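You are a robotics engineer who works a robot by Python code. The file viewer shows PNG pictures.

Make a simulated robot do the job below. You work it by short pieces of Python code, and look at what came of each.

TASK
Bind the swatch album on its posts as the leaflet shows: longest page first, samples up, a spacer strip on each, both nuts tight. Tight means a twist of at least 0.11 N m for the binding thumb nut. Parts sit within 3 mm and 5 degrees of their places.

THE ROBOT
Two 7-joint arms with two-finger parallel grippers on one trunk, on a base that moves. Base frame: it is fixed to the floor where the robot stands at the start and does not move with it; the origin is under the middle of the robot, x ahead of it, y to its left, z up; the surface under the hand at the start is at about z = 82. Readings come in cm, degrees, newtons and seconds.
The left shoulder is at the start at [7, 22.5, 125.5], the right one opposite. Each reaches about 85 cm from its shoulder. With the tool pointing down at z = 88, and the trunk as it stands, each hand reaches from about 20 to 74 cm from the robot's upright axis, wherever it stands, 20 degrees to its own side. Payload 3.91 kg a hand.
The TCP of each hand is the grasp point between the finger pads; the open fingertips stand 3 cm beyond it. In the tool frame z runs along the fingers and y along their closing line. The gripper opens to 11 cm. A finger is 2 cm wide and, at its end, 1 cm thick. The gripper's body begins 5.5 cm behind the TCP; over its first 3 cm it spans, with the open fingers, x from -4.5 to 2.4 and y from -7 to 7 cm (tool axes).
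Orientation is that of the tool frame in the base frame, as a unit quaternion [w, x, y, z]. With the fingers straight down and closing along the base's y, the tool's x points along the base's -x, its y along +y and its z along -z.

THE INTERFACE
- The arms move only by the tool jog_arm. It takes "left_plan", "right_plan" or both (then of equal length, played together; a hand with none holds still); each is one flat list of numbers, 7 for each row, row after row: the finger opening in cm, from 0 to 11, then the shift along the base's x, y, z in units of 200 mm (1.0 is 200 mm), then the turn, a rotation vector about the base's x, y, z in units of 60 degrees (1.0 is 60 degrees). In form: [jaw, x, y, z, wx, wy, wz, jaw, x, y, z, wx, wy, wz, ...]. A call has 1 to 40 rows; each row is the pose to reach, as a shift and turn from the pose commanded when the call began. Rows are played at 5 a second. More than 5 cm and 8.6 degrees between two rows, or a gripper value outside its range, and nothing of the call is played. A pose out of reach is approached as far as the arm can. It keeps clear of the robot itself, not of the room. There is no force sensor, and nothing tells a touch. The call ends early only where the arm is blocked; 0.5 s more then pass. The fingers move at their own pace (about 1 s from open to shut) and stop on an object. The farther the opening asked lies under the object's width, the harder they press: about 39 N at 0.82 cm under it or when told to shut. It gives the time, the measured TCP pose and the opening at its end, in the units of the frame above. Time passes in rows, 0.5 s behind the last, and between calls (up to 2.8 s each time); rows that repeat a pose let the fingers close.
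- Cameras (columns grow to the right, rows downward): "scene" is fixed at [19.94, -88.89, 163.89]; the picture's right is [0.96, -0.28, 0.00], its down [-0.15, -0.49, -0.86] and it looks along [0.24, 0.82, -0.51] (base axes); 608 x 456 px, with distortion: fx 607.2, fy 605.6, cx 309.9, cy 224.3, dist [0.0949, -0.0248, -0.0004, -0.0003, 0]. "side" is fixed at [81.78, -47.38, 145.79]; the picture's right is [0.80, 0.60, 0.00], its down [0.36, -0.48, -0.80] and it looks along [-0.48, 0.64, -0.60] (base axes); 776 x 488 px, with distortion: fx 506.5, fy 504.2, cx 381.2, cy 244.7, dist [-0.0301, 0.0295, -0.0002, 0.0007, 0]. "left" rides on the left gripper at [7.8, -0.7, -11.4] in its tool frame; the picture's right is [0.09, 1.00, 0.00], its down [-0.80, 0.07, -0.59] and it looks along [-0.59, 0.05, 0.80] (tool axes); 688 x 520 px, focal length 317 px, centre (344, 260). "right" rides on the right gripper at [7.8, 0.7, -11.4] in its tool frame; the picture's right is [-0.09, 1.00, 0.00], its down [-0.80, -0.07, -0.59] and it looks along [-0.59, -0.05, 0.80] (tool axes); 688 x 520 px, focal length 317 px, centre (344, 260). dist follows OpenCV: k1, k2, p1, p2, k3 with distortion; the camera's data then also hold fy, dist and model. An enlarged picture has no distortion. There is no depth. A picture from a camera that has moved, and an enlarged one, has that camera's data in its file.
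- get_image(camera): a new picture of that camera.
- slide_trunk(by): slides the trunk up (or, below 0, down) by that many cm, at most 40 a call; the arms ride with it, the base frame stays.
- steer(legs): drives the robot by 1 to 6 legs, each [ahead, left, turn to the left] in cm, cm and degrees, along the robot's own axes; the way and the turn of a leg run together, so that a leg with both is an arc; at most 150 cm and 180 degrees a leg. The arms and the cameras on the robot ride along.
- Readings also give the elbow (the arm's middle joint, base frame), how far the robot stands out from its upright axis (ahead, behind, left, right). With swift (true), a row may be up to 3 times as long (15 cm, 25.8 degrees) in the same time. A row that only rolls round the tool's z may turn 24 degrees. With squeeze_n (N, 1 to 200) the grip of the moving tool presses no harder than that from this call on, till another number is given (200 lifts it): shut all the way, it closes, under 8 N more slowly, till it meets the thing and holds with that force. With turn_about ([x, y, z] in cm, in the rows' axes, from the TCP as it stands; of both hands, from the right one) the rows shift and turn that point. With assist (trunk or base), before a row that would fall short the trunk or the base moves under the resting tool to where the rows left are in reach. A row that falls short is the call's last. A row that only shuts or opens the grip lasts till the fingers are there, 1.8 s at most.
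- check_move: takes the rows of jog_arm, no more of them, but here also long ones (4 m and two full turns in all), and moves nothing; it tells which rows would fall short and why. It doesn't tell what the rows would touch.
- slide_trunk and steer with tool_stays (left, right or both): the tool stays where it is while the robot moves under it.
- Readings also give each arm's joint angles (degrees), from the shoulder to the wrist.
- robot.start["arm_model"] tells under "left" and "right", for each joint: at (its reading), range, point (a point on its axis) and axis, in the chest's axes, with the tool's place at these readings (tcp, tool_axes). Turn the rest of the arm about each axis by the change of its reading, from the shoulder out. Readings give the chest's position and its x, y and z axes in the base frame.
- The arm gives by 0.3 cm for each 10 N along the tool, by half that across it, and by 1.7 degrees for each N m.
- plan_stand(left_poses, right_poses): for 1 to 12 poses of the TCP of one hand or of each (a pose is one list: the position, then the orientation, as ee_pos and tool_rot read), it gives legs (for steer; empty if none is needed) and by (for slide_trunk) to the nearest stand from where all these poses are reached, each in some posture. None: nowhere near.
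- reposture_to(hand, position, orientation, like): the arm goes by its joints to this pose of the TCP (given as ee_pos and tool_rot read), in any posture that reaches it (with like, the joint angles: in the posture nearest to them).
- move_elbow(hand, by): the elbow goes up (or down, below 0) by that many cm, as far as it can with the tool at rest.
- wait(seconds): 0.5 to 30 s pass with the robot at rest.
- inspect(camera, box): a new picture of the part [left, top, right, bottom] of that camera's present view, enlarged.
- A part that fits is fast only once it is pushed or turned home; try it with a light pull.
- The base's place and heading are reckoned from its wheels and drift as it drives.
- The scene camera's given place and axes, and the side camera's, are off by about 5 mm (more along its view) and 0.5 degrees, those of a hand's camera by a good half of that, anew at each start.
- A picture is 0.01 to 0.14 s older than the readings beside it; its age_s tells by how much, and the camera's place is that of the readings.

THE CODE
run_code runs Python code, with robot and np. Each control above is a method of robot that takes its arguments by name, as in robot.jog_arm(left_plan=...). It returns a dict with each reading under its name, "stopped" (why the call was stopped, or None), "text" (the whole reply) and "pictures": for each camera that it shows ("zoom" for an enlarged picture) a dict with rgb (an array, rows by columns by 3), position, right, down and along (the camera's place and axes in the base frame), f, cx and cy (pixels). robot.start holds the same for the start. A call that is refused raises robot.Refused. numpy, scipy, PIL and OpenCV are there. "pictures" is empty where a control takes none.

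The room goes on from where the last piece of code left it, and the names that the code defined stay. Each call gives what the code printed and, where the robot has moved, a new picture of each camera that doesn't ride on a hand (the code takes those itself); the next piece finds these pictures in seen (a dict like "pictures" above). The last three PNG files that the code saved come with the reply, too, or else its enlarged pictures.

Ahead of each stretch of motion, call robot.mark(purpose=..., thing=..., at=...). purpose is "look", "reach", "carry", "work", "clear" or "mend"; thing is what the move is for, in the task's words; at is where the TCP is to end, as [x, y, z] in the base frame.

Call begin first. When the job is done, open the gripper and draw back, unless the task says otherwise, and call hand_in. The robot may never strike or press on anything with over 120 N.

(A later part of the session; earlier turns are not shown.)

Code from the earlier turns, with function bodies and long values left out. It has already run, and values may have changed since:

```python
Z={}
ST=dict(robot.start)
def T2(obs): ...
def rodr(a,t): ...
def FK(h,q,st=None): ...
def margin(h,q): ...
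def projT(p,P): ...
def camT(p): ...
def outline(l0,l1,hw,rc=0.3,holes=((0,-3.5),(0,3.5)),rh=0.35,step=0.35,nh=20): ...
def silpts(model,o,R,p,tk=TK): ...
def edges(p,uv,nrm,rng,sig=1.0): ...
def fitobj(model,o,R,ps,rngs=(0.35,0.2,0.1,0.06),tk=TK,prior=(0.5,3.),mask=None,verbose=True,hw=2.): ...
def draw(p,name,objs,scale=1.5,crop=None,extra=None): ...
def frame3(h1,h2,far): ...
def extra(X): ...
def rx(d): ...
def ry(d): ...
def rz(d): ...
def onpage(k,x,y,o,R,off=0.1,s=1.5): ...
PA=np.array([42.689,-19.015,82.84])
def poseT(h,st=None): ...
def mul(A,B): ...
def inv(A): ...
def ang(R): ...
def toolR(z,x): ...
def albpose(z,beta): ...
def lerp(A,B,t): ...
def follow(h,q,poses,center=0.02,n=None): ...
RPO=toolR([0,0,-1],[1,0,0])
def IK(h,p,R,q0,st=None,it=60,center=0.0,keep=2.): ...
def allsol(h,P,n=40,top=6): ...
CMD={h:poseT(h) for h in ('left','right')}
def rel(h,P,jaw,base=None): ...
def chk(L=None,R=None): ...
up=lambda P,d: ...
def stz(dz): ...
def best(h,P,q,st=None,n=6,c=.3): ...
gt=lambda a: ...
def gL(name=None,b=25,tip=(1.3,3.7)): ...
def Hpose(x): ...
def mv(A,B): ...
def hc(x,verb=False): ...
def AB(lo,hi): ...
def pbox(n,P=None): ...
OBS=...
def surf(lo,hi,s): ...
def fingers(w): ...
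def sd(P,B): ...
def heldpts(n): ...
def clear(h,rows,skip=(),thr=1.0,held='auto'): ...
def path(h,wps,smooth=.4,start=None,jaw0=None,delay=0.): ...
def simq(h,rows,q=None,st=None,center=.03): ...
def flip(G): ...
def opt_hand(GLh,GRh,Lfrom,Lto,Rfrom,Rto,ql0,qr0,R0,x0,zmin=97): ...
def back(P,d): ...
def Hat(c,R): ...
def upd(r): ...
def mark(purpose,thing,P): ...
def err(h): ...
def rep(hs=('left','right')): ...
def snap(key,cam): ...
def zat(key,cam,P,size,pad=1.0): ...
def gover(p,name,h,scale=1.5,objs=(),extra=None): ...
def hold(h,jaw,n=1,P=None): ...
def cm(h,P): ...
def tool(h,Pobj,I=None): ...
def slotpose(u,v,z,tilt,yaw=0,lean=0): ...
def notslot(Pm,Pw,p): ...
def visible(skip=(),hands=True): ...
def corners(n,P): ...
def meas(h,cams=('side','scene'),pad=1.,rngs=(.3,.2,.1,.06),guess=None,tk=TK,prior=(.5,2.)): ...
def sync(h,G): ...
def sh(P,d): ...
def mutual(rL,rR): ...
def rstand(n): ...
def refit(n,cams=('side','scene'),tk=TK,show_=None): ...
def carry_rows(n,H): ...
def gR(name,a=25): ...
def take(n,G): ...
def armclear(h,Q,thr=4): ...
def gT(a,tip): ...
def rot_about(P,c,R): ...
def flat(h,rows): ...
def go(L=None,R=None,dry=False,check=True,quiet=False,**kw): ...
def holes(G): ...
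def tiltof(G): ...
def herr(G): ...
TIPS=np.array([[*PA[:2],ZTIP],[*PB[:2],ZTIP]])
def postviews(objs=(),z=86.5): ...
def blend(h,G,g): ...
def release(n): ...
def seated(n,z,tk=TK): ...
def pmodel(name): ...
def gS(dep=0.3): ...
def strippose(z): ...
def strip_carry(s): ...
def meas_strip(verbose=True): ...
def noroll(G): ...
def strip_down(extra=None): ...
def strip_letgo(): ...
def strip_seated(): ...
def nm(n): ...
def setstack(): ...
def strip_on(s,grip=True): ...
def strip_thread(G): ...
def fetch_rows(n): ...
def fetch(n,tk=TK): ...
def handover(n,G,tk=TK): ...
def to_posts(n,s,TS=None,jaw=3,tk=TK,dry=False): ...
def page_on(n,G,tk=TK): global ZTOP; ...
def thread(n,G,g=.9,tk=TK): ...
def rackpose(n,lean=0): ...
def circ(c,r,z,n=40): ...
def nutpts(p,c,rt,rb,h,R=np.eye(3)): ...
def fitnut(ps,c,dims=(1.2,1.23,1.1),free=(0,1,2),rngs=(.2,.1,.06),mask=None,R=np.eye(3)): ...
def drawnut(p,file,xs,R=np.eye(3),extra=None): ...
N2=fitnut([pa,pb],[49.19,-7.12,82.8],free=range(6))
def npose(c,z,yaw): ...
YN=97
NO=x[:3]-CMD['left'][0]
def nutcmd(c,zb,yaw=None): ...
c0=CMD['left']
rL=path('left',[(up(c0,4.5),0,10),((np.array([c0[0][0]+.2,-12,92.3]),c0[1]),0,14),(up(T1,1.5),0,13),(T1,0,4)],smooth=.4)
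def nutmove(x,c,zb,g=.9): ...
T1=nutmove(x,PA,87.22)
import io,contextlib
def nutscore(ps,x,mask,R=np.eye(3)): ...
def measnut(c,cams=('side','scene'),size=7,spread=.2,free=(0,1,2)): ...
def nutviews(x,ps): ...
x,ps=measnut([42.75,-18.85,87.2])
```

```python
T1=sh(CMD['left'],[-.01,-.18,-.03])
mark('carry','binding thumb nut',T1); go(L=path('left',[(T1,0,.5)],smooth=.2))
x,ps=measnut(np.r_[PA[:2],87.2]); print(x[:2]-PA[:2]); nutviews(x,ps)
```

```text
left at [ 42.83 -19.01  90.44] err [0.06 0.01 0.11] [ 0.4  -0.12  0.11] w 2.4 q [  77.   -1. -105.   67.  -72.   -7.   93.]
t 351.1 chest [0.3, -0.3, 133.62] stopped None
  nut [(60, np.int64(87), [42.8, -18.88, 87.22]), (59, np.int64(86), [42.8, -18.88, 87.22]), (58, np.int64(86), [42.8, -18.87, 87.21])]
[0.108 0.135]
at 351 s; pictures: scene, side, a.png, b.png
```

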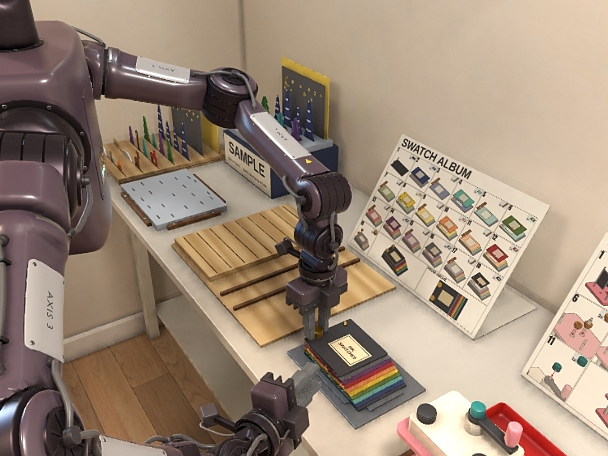

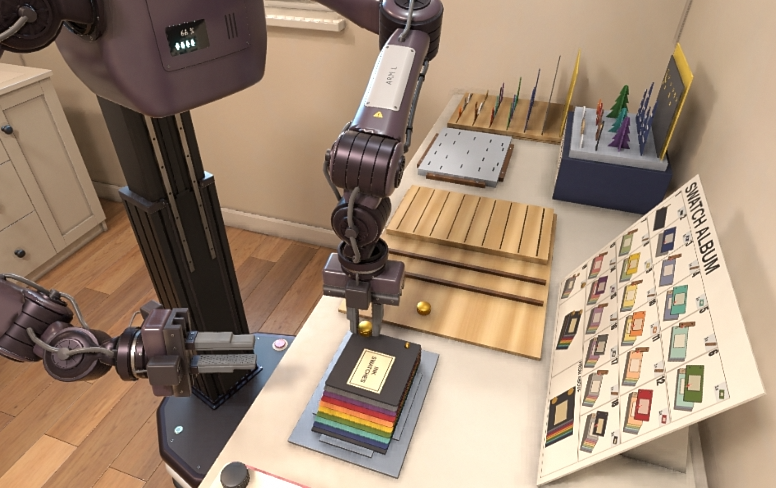

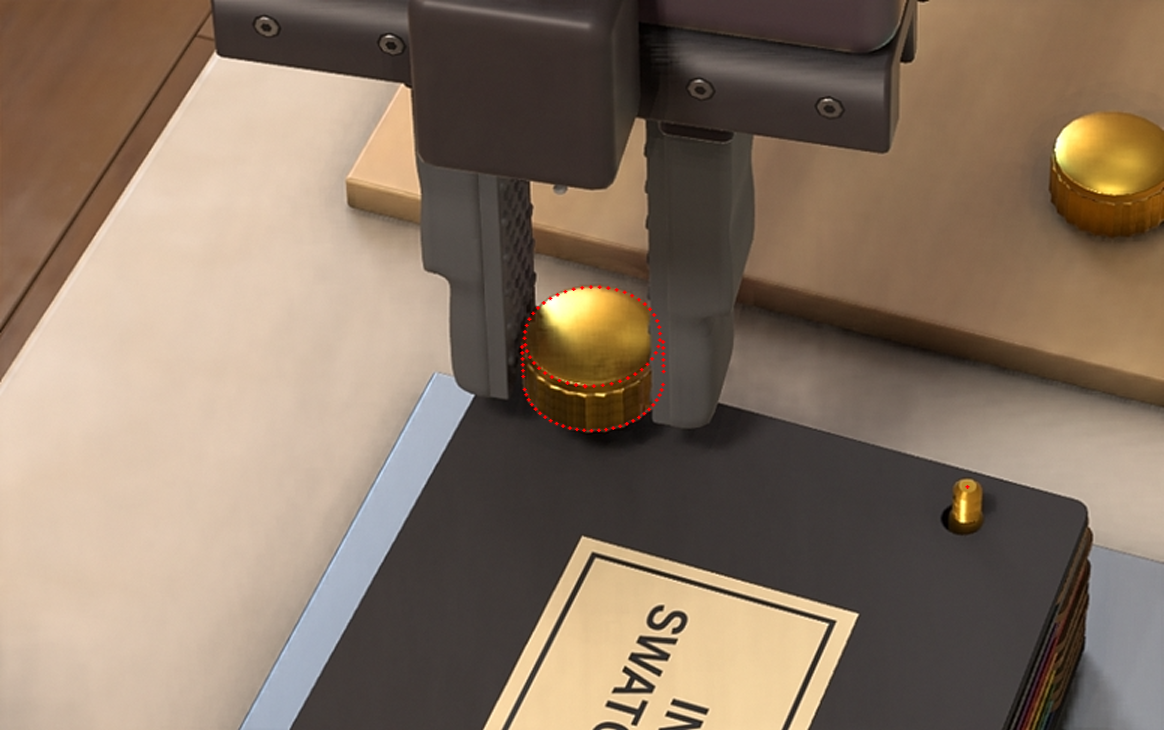

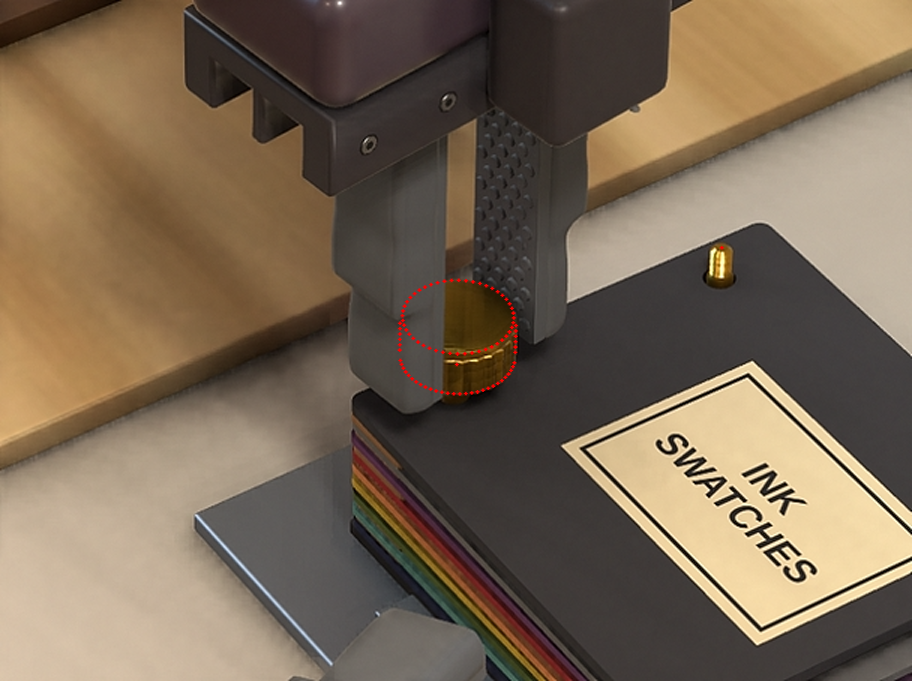

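```python
c0=CMD['left']; T0=sh(c0,[-.09,-.11,-.03]); T1=sh(T0,[0,0,-.33])
mark('carry','binding thumb nut',T1); go(L=path('left',[(T0,0,.6),(T1,0,.6)],smooth=.1))
x,ps=measnut(np.r_[PA[:2],86.95]); print(x[:2]-PA[:2],'nut-cmd',x[:3]-CMD['left'][0]); nutviews(x,ps)
gover(zat('h','left',x[:3]+[0,0,.8],7),'c.png','left')
```

```text
left at [ 42.57 -18.95  89.96] err [-0.11  0.18 -0.01] [ 0.4  -0.12  0.11] w 2.4 q [  76.   -1. -105.   66.  -71.   -7.   93.]
t 352.4 chest [0.3, -0.29, 133.62] stopped None
  nut [(64, np.int64(91), [42.68, -18.99, 86.82]), (64, np.int64(91), [42.68, -18.99, 86.82]), (64, np.int64(91), [42.68, -18.99, 86.82])]
[-0.012  0.028] nut-cmd [-0.003  0.147 -3.15 ]
at 352 s; pictures: scene, side, a.png, b.png, c.png
```

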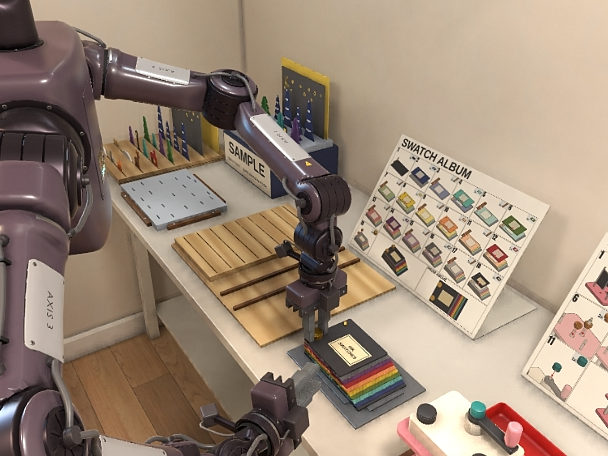

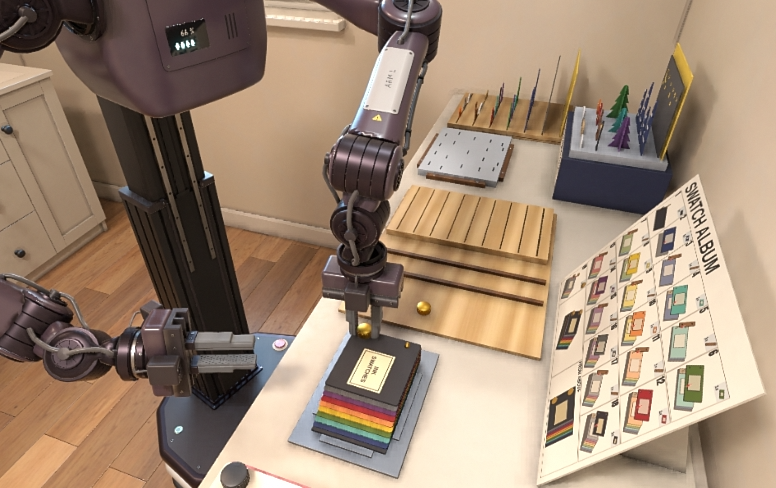

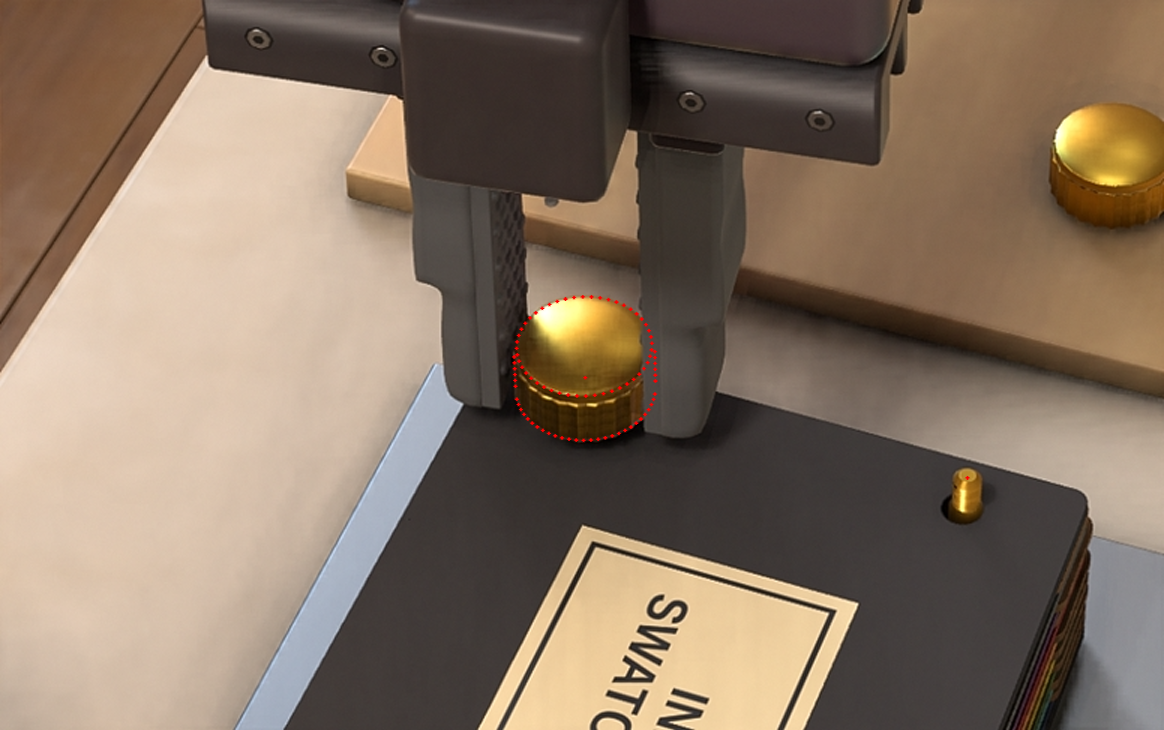

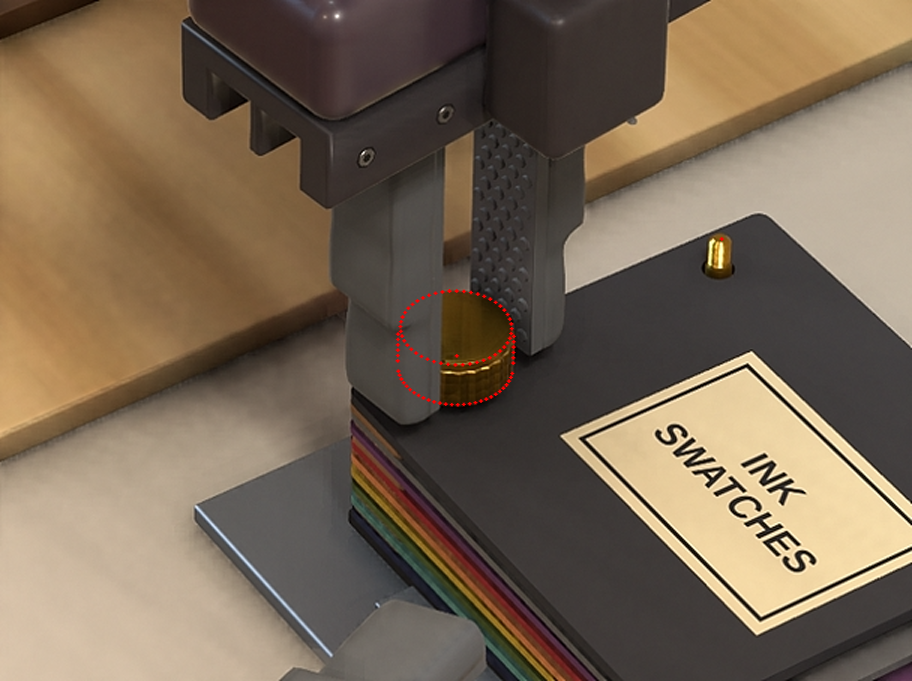

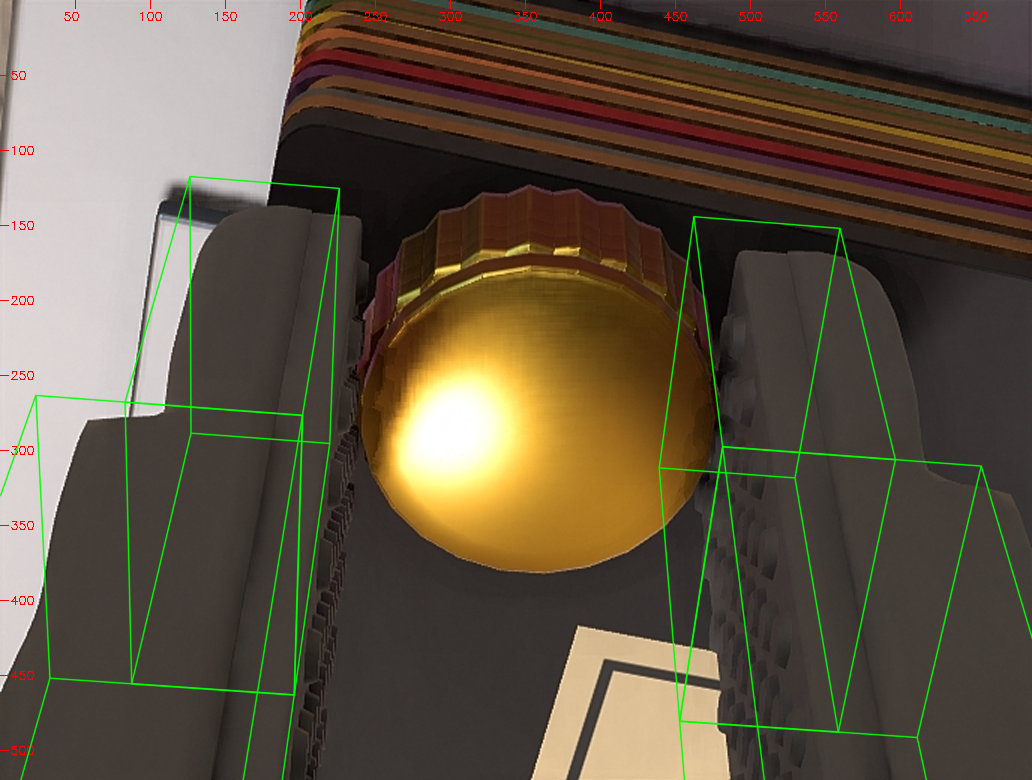

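```python
YAW=YN
def twist(deg,dz=0.,step=20.,jaw=0,start=None,dxy=(0,0)):
    A=start or CMD['left']; n=int(np.ceil(abs(deg)/step)); 
    return [((A[0]+np.r_[dxy,dz]*k/n,rz(deg*k/n)@A[1]),jaw) for k in range(1,n+1)]
c0=CMD['left']; T1=sh(c0,[0,.03,-.22])
mark('work','binding thumb nut',T1); go(L=path('left',[(T1,0,.6)],smooth=.1))
x,ps=measnut(np.r_[PA[:2],86.7]); print(x[:2]-PA[:2],'nut-cmd',x[:3]-CMD['left'][0]); nutviews(x,ps)
gover(zat('h','left',x[:3]+[0,0,.8],7),'c.png','left')
```

```text
left at [ 42.65 -19.02  90.04] err [-0.03  0.09  0.29] [ 0.4  -0.12  0.01] w 2.4 q [  76.   -1. -105.   66.  -71.   -7.   93.]
t 353.1 chest [0.36, -0.25, 133.77] stopped None
  nut [(62, np.int64(89), [42.67, -18.97, 86.77]), (62, np.int64(89), [42.67, -18.98, 86.77]), (62, np.int64(89), [42.67, -18.97, 86.77])]
[-0.019  0.04 ] nut-cmd [-0.01   0.129 -2.974]
at 353 s; pictures: scene, side, a.png, b.png, c.png
```

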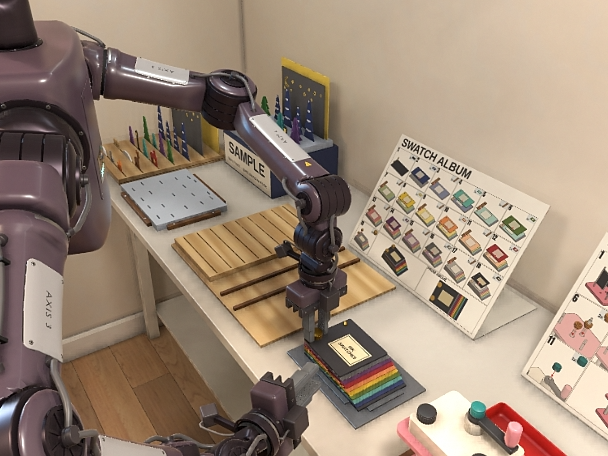

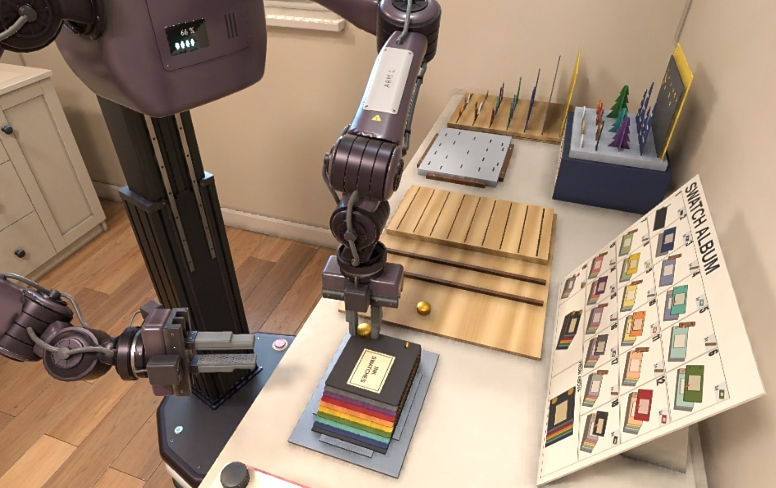

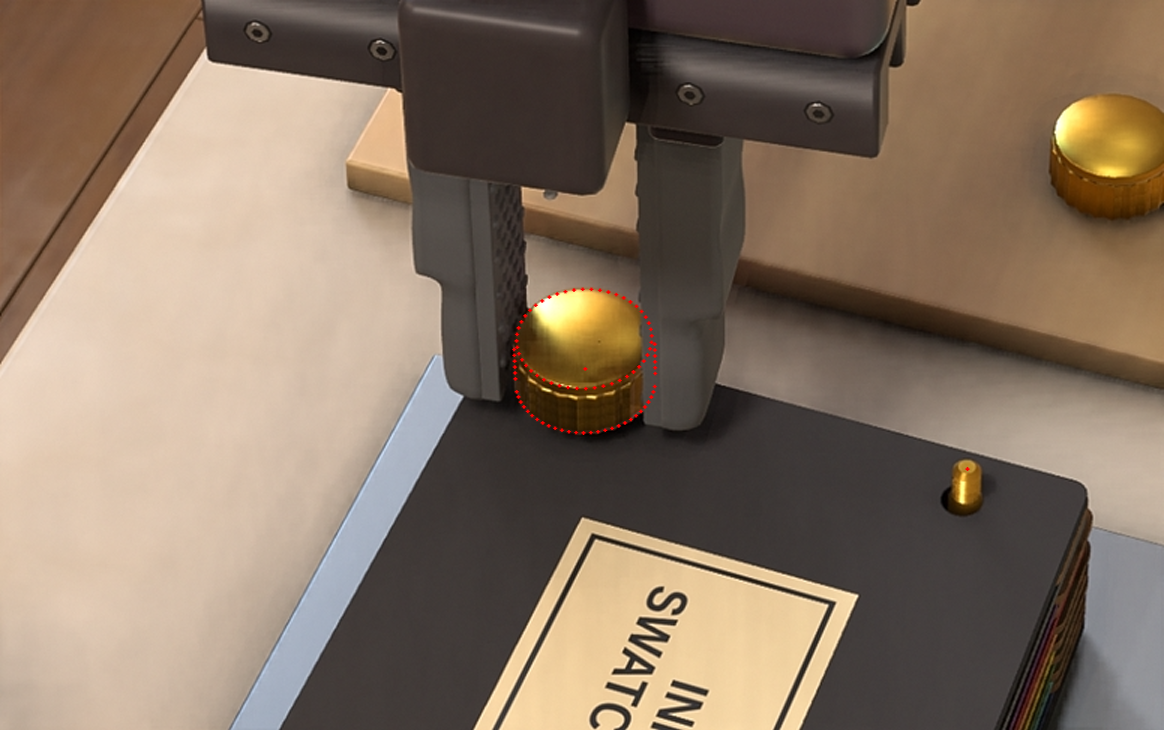

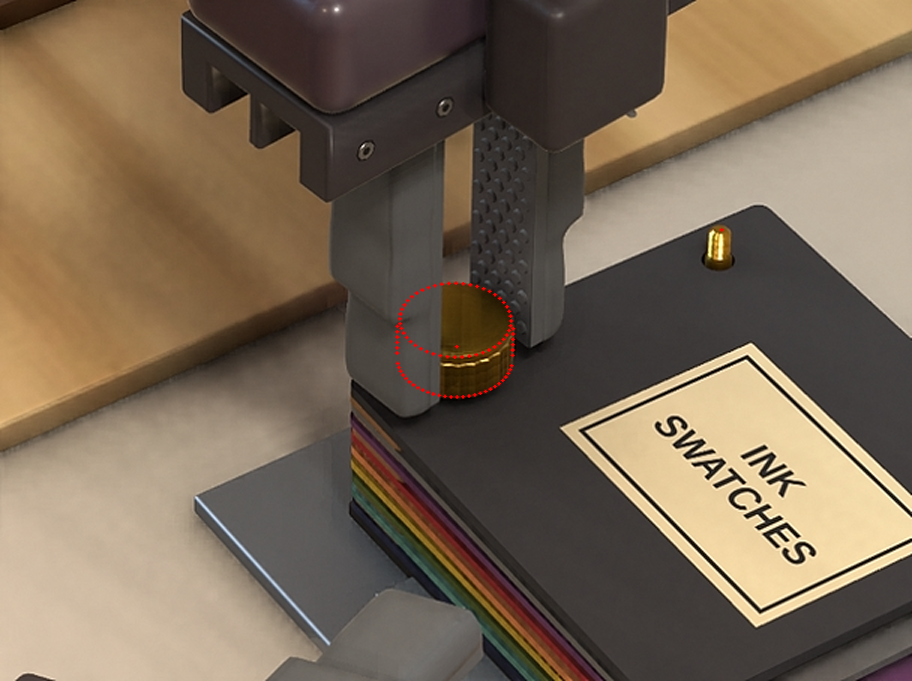

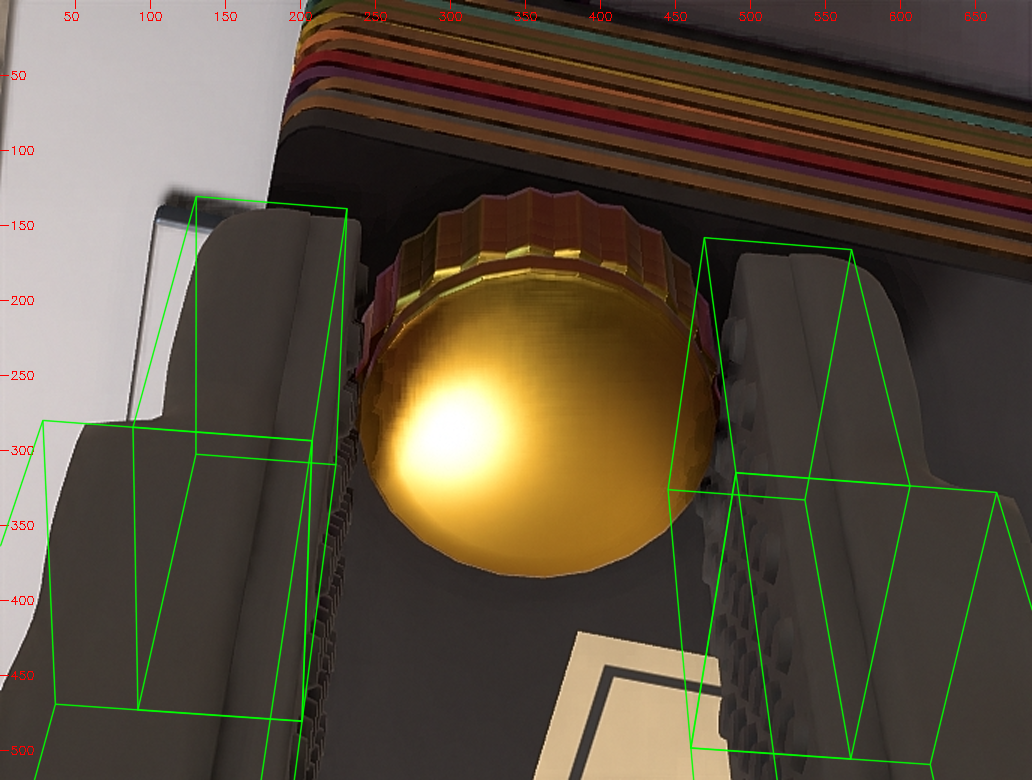

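```python
def nrep(c):
    e=err('left'); print('yaw',YAW,'j7',ST['left_joint angles'][6],'w',ST['left_width'],'err',e[0].round(2),e[1].round(2),'allow',ST["left joints allow a turn about the tool's z of"],'t',ST['time'])
    x,ps=measnut(c); print('z',x[2].round(3),'nut-cmd',(x[:3]-CMD['left'][0]).round(2)); nutviews(x,ps); gover(zat('h','left',x[:3]+[0,0,.8],7),'c.png','left'); return x
rL=twist(-180); print(mutual(rL,hold('right',2.2)))
mark('work','binding thumb nut',rL[-1][0]); go(L=rL,quiet=True); YAW-=180
x=nrep(np.r_[PA[:2],86.7])
```

```text
{'hands': (10.16, 7)}
yaw -83 j7 -73.8 w 2.4 err [-0.01  0.04  0.08] [ 0.09  0.07 -0.3 ] allow [110.0, -270.0] t 355.6
  nut [(58, np.int64(86), [42.67, -18.96, 86.74]), (58, np.int64(86), [42.67, -18.96, 86.73]), (58, np.int64(86), [42.67, -18.96, 86.73])]
z 86.735 nut-cmd [-0.01  0.14 -3.01]
at 356 s; pictures: scene, side, a.png, b.png, c.png
```

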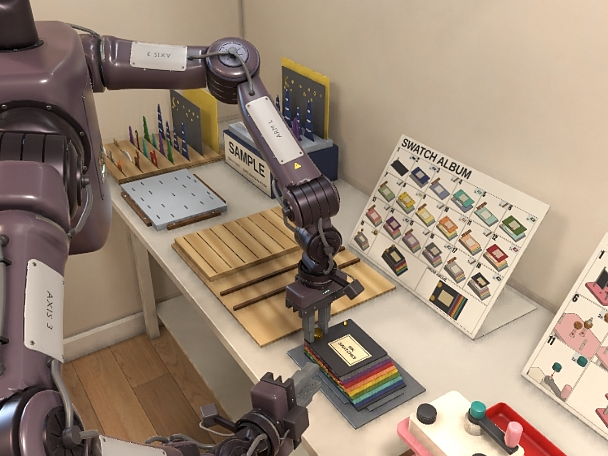

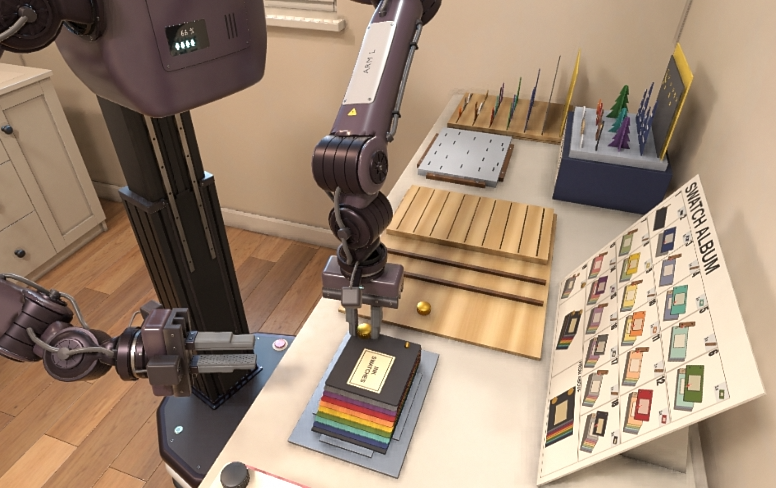

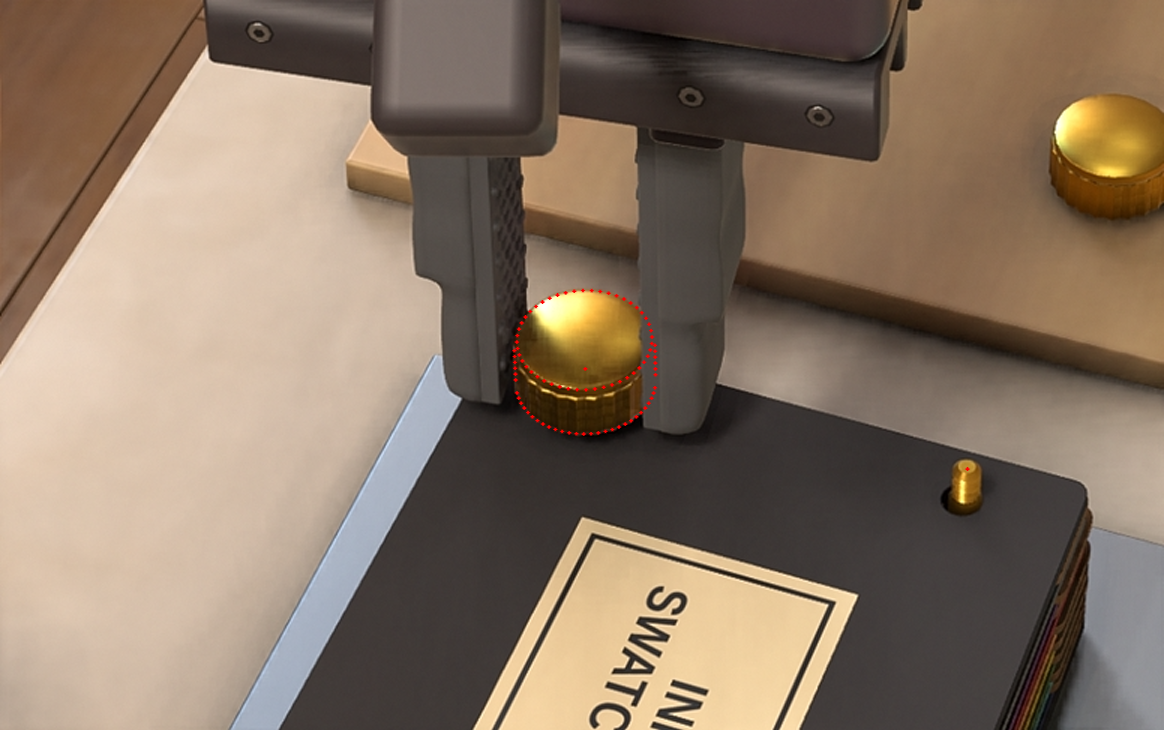

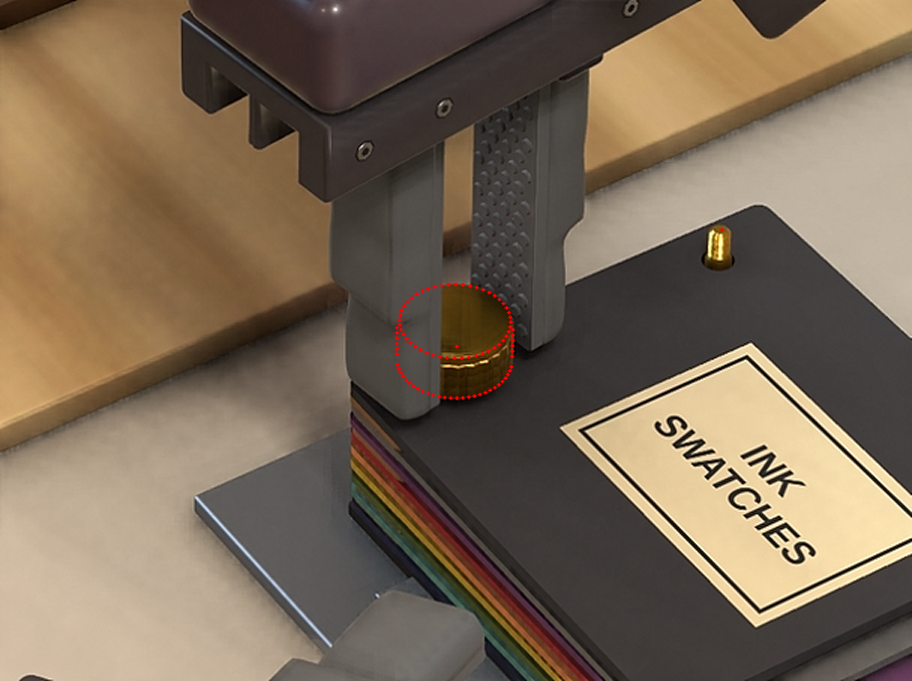

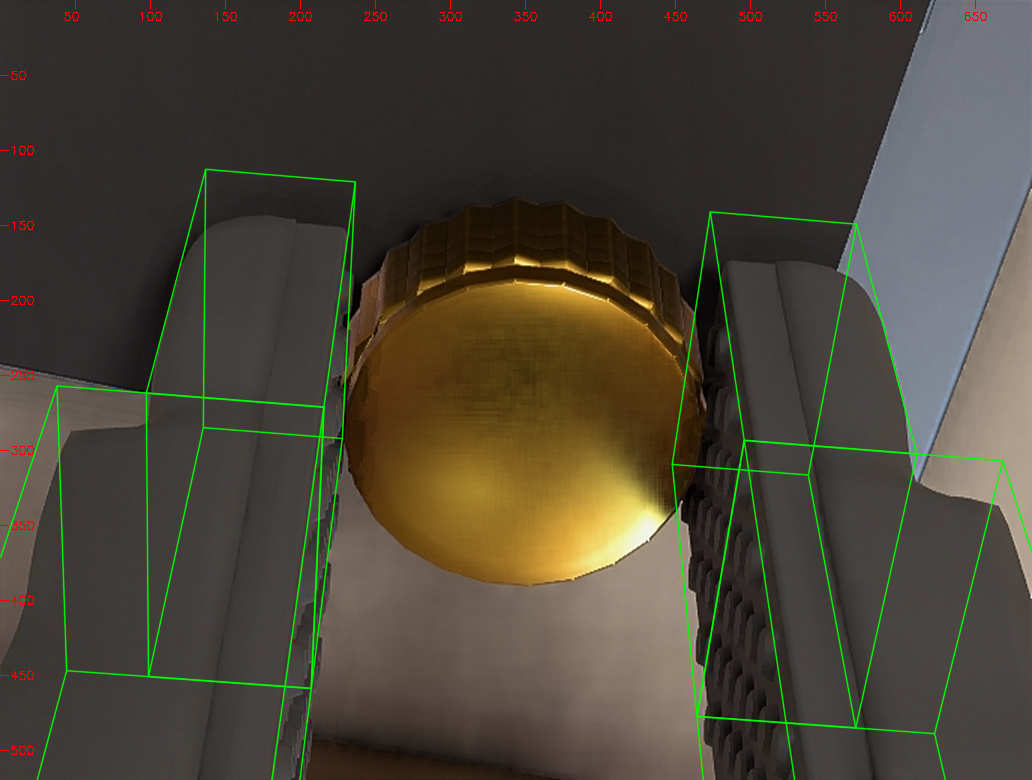

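```python
rL=twist(-87,step=22); mark('work','binding thumb nut',rL[-1][0]); go(L=rL,quiet=True); YAW-=87
print(YAW,ST['left_joint angles'],ST["left joints allow a turn about the tool's z of"])
def cycle(back_deg,fwd_deg,dz=0.,sq=10,dry=False):
    global YAW
    r=hold('left',3.4); r+=twist(back_deg,step=23.5,jaw=3.4); P=r[-1][0]
    if dz: P=up(P,dz); r+=[(P,3.4)]
    r+=hold('left',0,1,P); r+=twist(-fwd_deg,step=23.5,start=P)
    mu=mutual(r,hold('right',2.2)); assert mu['hands'][0]>3,mu
    if dry: return go(L=r,dry=True)
    mark('work','binding thumb nut',r[-1][0]); go(L=r,quiet=True,squeeze_n=sq); YAW+=back_deg-fwd_deg
cycle(329,329,dry=True)
```

```text
-170 [93.5, -10.0, -133.2, 73.0, -48.2, 14.7, -154.9] [30.0, -360.0]
CHECK: left hand would fall short: row 13, 14, 15, 17, 18, 19, 20, 21, 22, 23, 24, 27, 28, 29, 30 (row 13: joint 3, 7 at its end (1 is at the shoulder); short by 0.1 cm and 47.0 degrees; another posture of the arm reaches the last pose; with assist the robot looks for a place from which the rows are in reach)
dry 30 rows
at 357 s; pictures: scene, side
```

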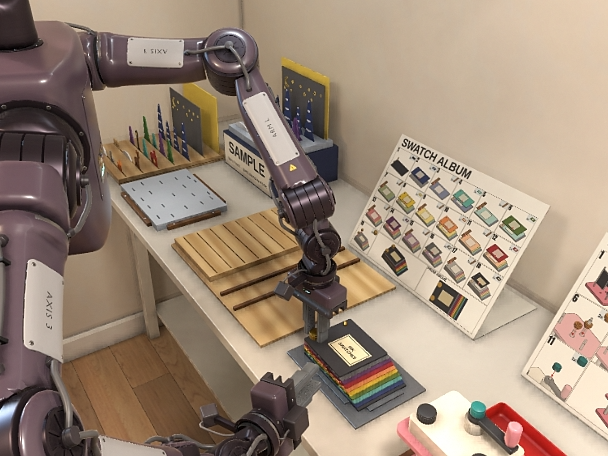

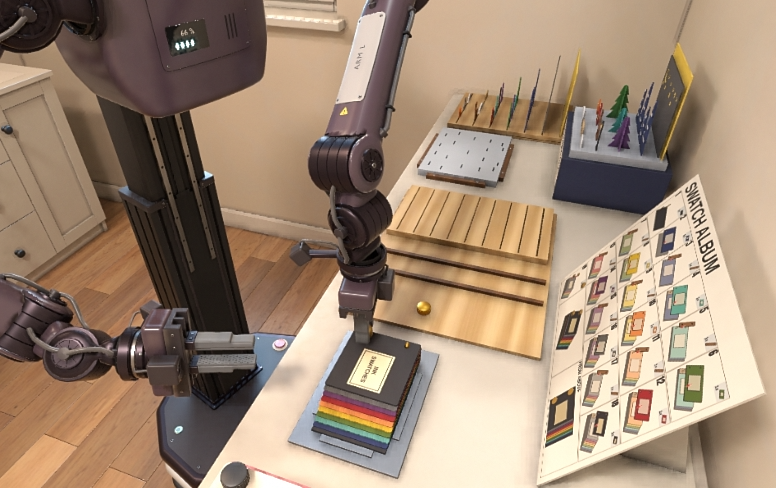

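```python
def flat(h,rows):
    out=[];prev=np.zeros(3)
    for P,j in rows:
        r=rel(h,P,j); v=np.array(r[4:])*60; n=np.linalg.norm(v)
        if n>1:
            v2=v*(1-360/n)
            if np.linalg.norm(v2-prev)<np.linalg.norm(v-prev): v=v2
        prev=v; out+=r[:4]+[float(x) for x in v/60]
    return out
cycle(329,329,dry=True)
print(np.array(flat('left',twist(329,step=23.5))).reshape(-1,7)[[0,6,7,8,11,13]].round(3))
print(OBS.keys()); print(armclear('left',np.array([ST['left_joint angles']])))
```

```text
dry 30 rows
[[ 0.     0.     0.     0.     0.     0.     0.392]
 [ 0.     0.     0.     0.     0.     0.     2.742]
 [ 0.     0.     0.     0.    -0.    -0.     3.133]
 [ 0.     0.     0.     0.    -0.    -0.     3.525]
 [ 0.     0.     0.     0.    -0.    -0.     4.7  ]
 [ 0.     0.     0.     0.    -0.    -0.     5.483]]
dict_keys(['table', 'tray', 'rails', 'rack', 'jig', 'toy', 'crank', 'foam', 'sample', 'postA', 'postB', 'nut2', 'leaflet', 'chest', 'stack', 'figs', 'foam2', 'row1'])
{}
at 357 s; pictures: scene, side
```

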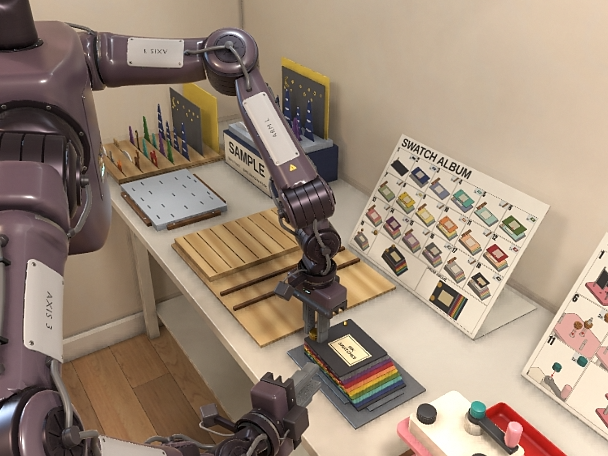

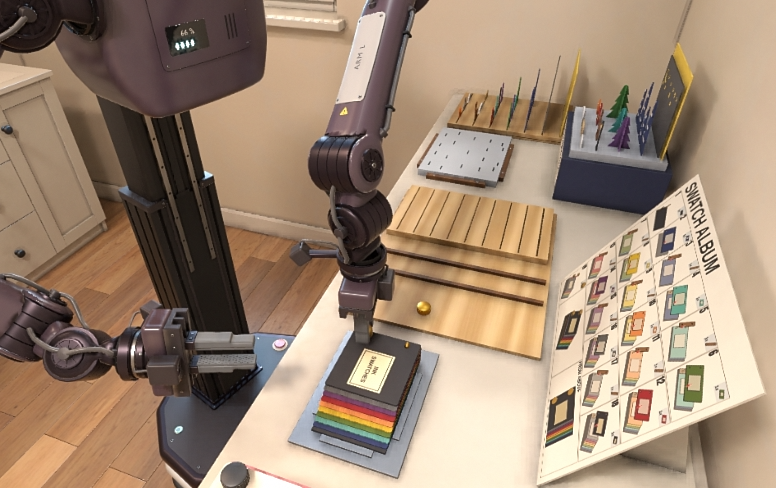

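```python
r=hold('left',3.4)+twist(330,step=23.6,jaw=3.4)
mark('work','binding thumb nut',r[-1][0]); go(L=r,quiet=True); YAW+=330
print(ST['left_joint angles'])
x=nrep(np.r_[PA[:2],86.7])
```

```text
[71.4, -0.2, -97.0, 64.1, -75.7, -13.7, 151.8]
yaw 160 j7 151.8 w 3.42 err [ 0.08  0.05 -0.01] [0.4  0.11 0.14] allow [360.0, -30.0] t 360.8
  nut [(57, np.int64(80), [42.66, -18.98, 86.72]), (57, np.int64(80), [42.66, -18.98, 86.72]), (57, np.int64(80), [42.66, -18.98, 86.72])]
z 86.723 nut-cmd [-0.02  0.12 -3.03]
at 361 s; pictures: scene, side, a.png, b.png, c.png
```

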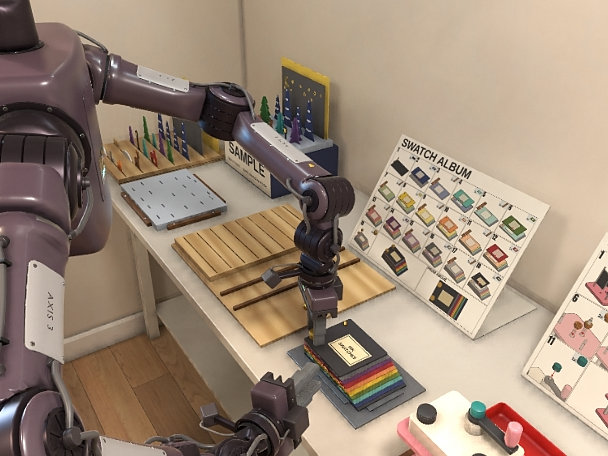

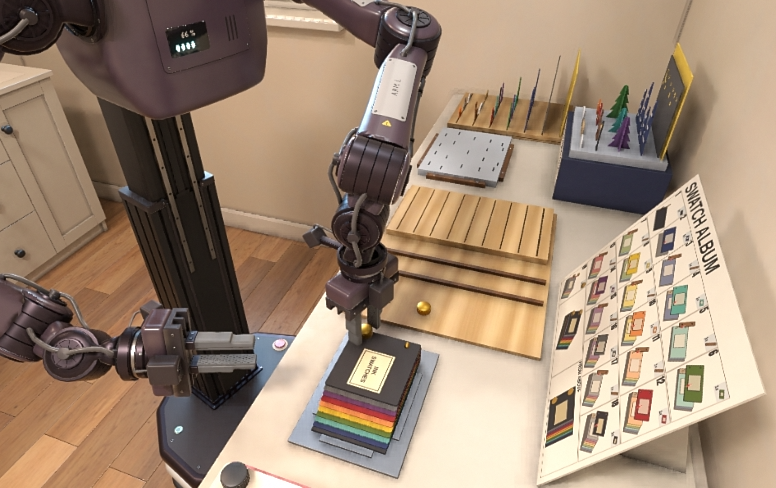

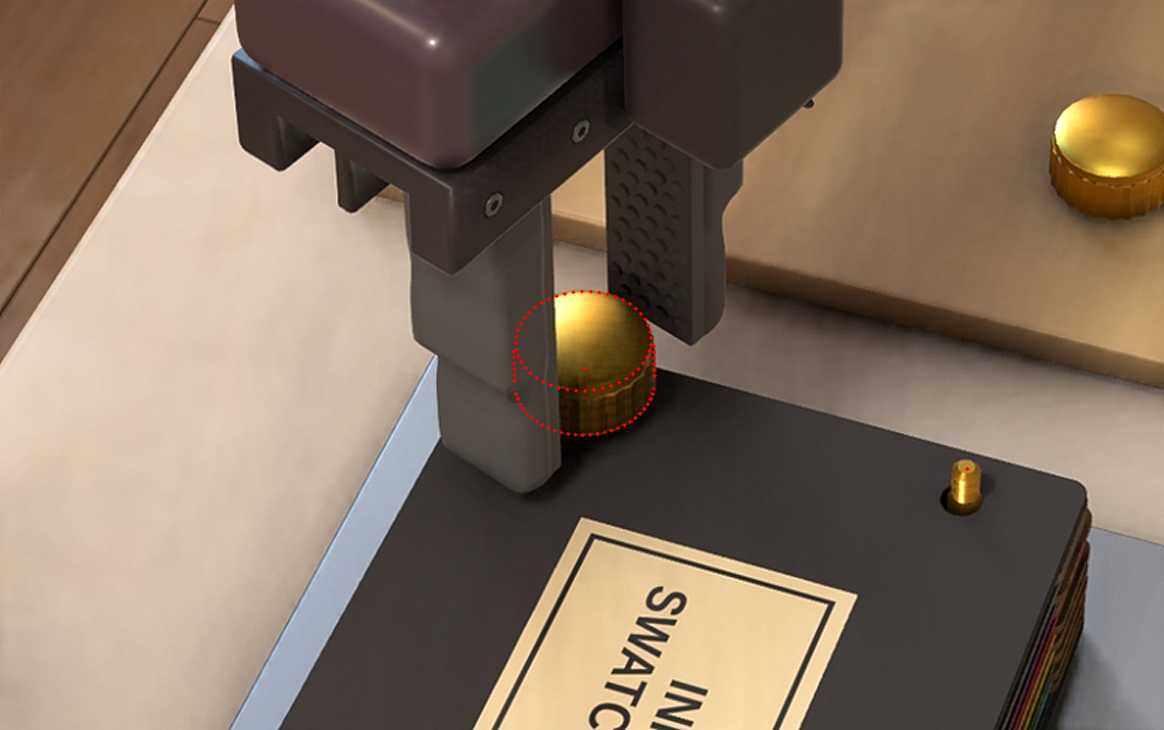

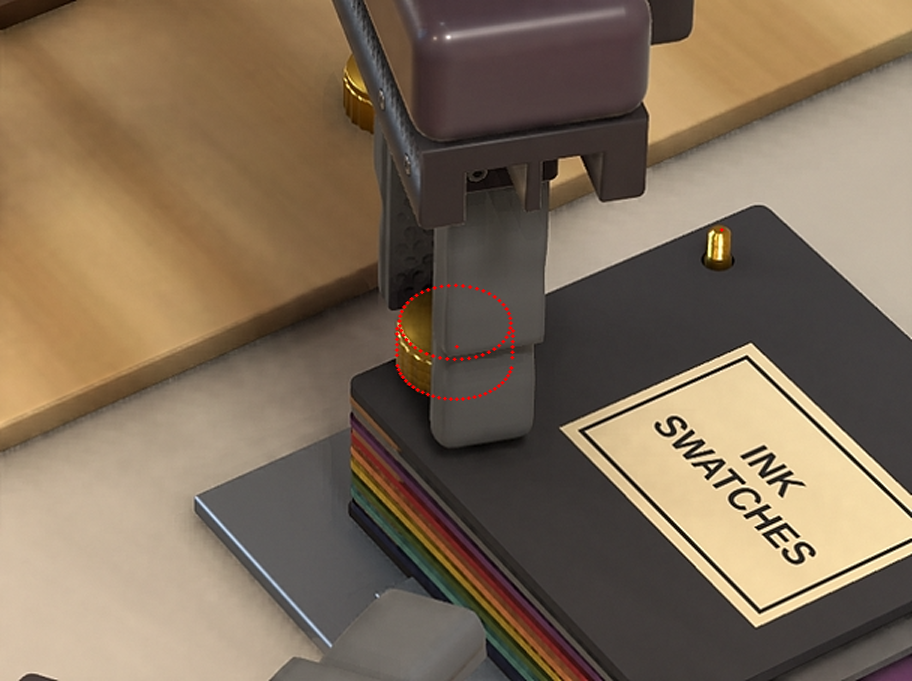

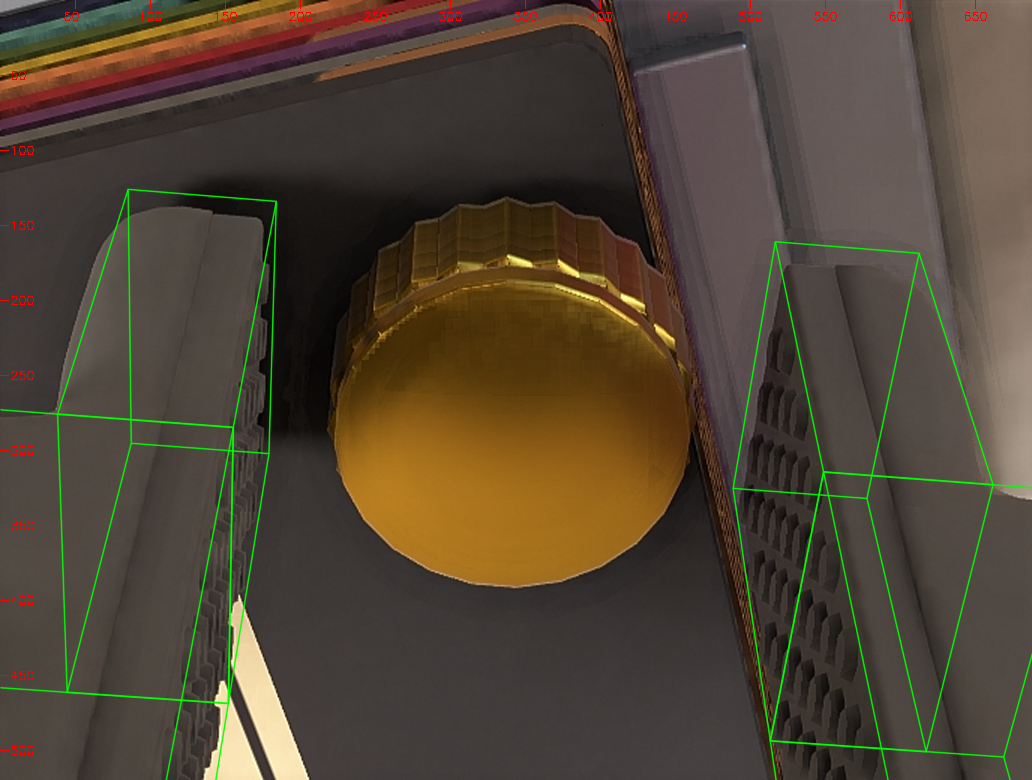

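```python
def stroke(fwd=330,backd=330,dz=-.075,rise=.04,sq=10):
    global YAW
    r=hold('left',0)+twist(-fwd,dz=dz,step=23.6); P=r[-1][0]
    if backd: r+=hold('left',3.4,1,P)+twist(backd,dz=rise,step=23.6,jaw=3.4,start=P)
    assert mutual(r,hold('right',2.2))['hands'][0]>3
    mark('work','binding thumb nut',r[-1][0]); go(L=r,quiet=True,squeeze_n=sq); YAW+=backd-fwd
for i in range(2):
    stroke(); x=nrep(np.r_[PA[:2],x[2]-.07])
```

```text
yaw 160 j7 150.9 w 3.37 err [ 0.03 -0.12  0.03] [0.18 0.18 0.14] allow [360.0, -30.0] t 368.8
  nut [(58, np.int64(82), [42.69, -19.01, 86.67]), (58, np.int64(82), [42.69, -19.01, 86.67]), (57, np.int64(82), [42.69, -19.01, 86.67])]
z 86.669 nut-cmd [ 0.01  0.09 -3.04]
yaw 160 j7 151.3 w 3.45 err [-0.02  0.1   0.1 ] [0.25 0.03 0.37] allow [360.0, -30.0] t 376.7
  nut [(51, np.int64(77), [42.63, -19.09, 86.61]), (51, np.int64(77), [42.63, -19.09, 86.61]), (51, np.int64(77), [42.63, -19.08, 86.61])]
z 86.61 nut-cmd [-0.05  0.02 -3.07]
at 377 s; pictures: scene, side, a.png, b.png, c.png
```

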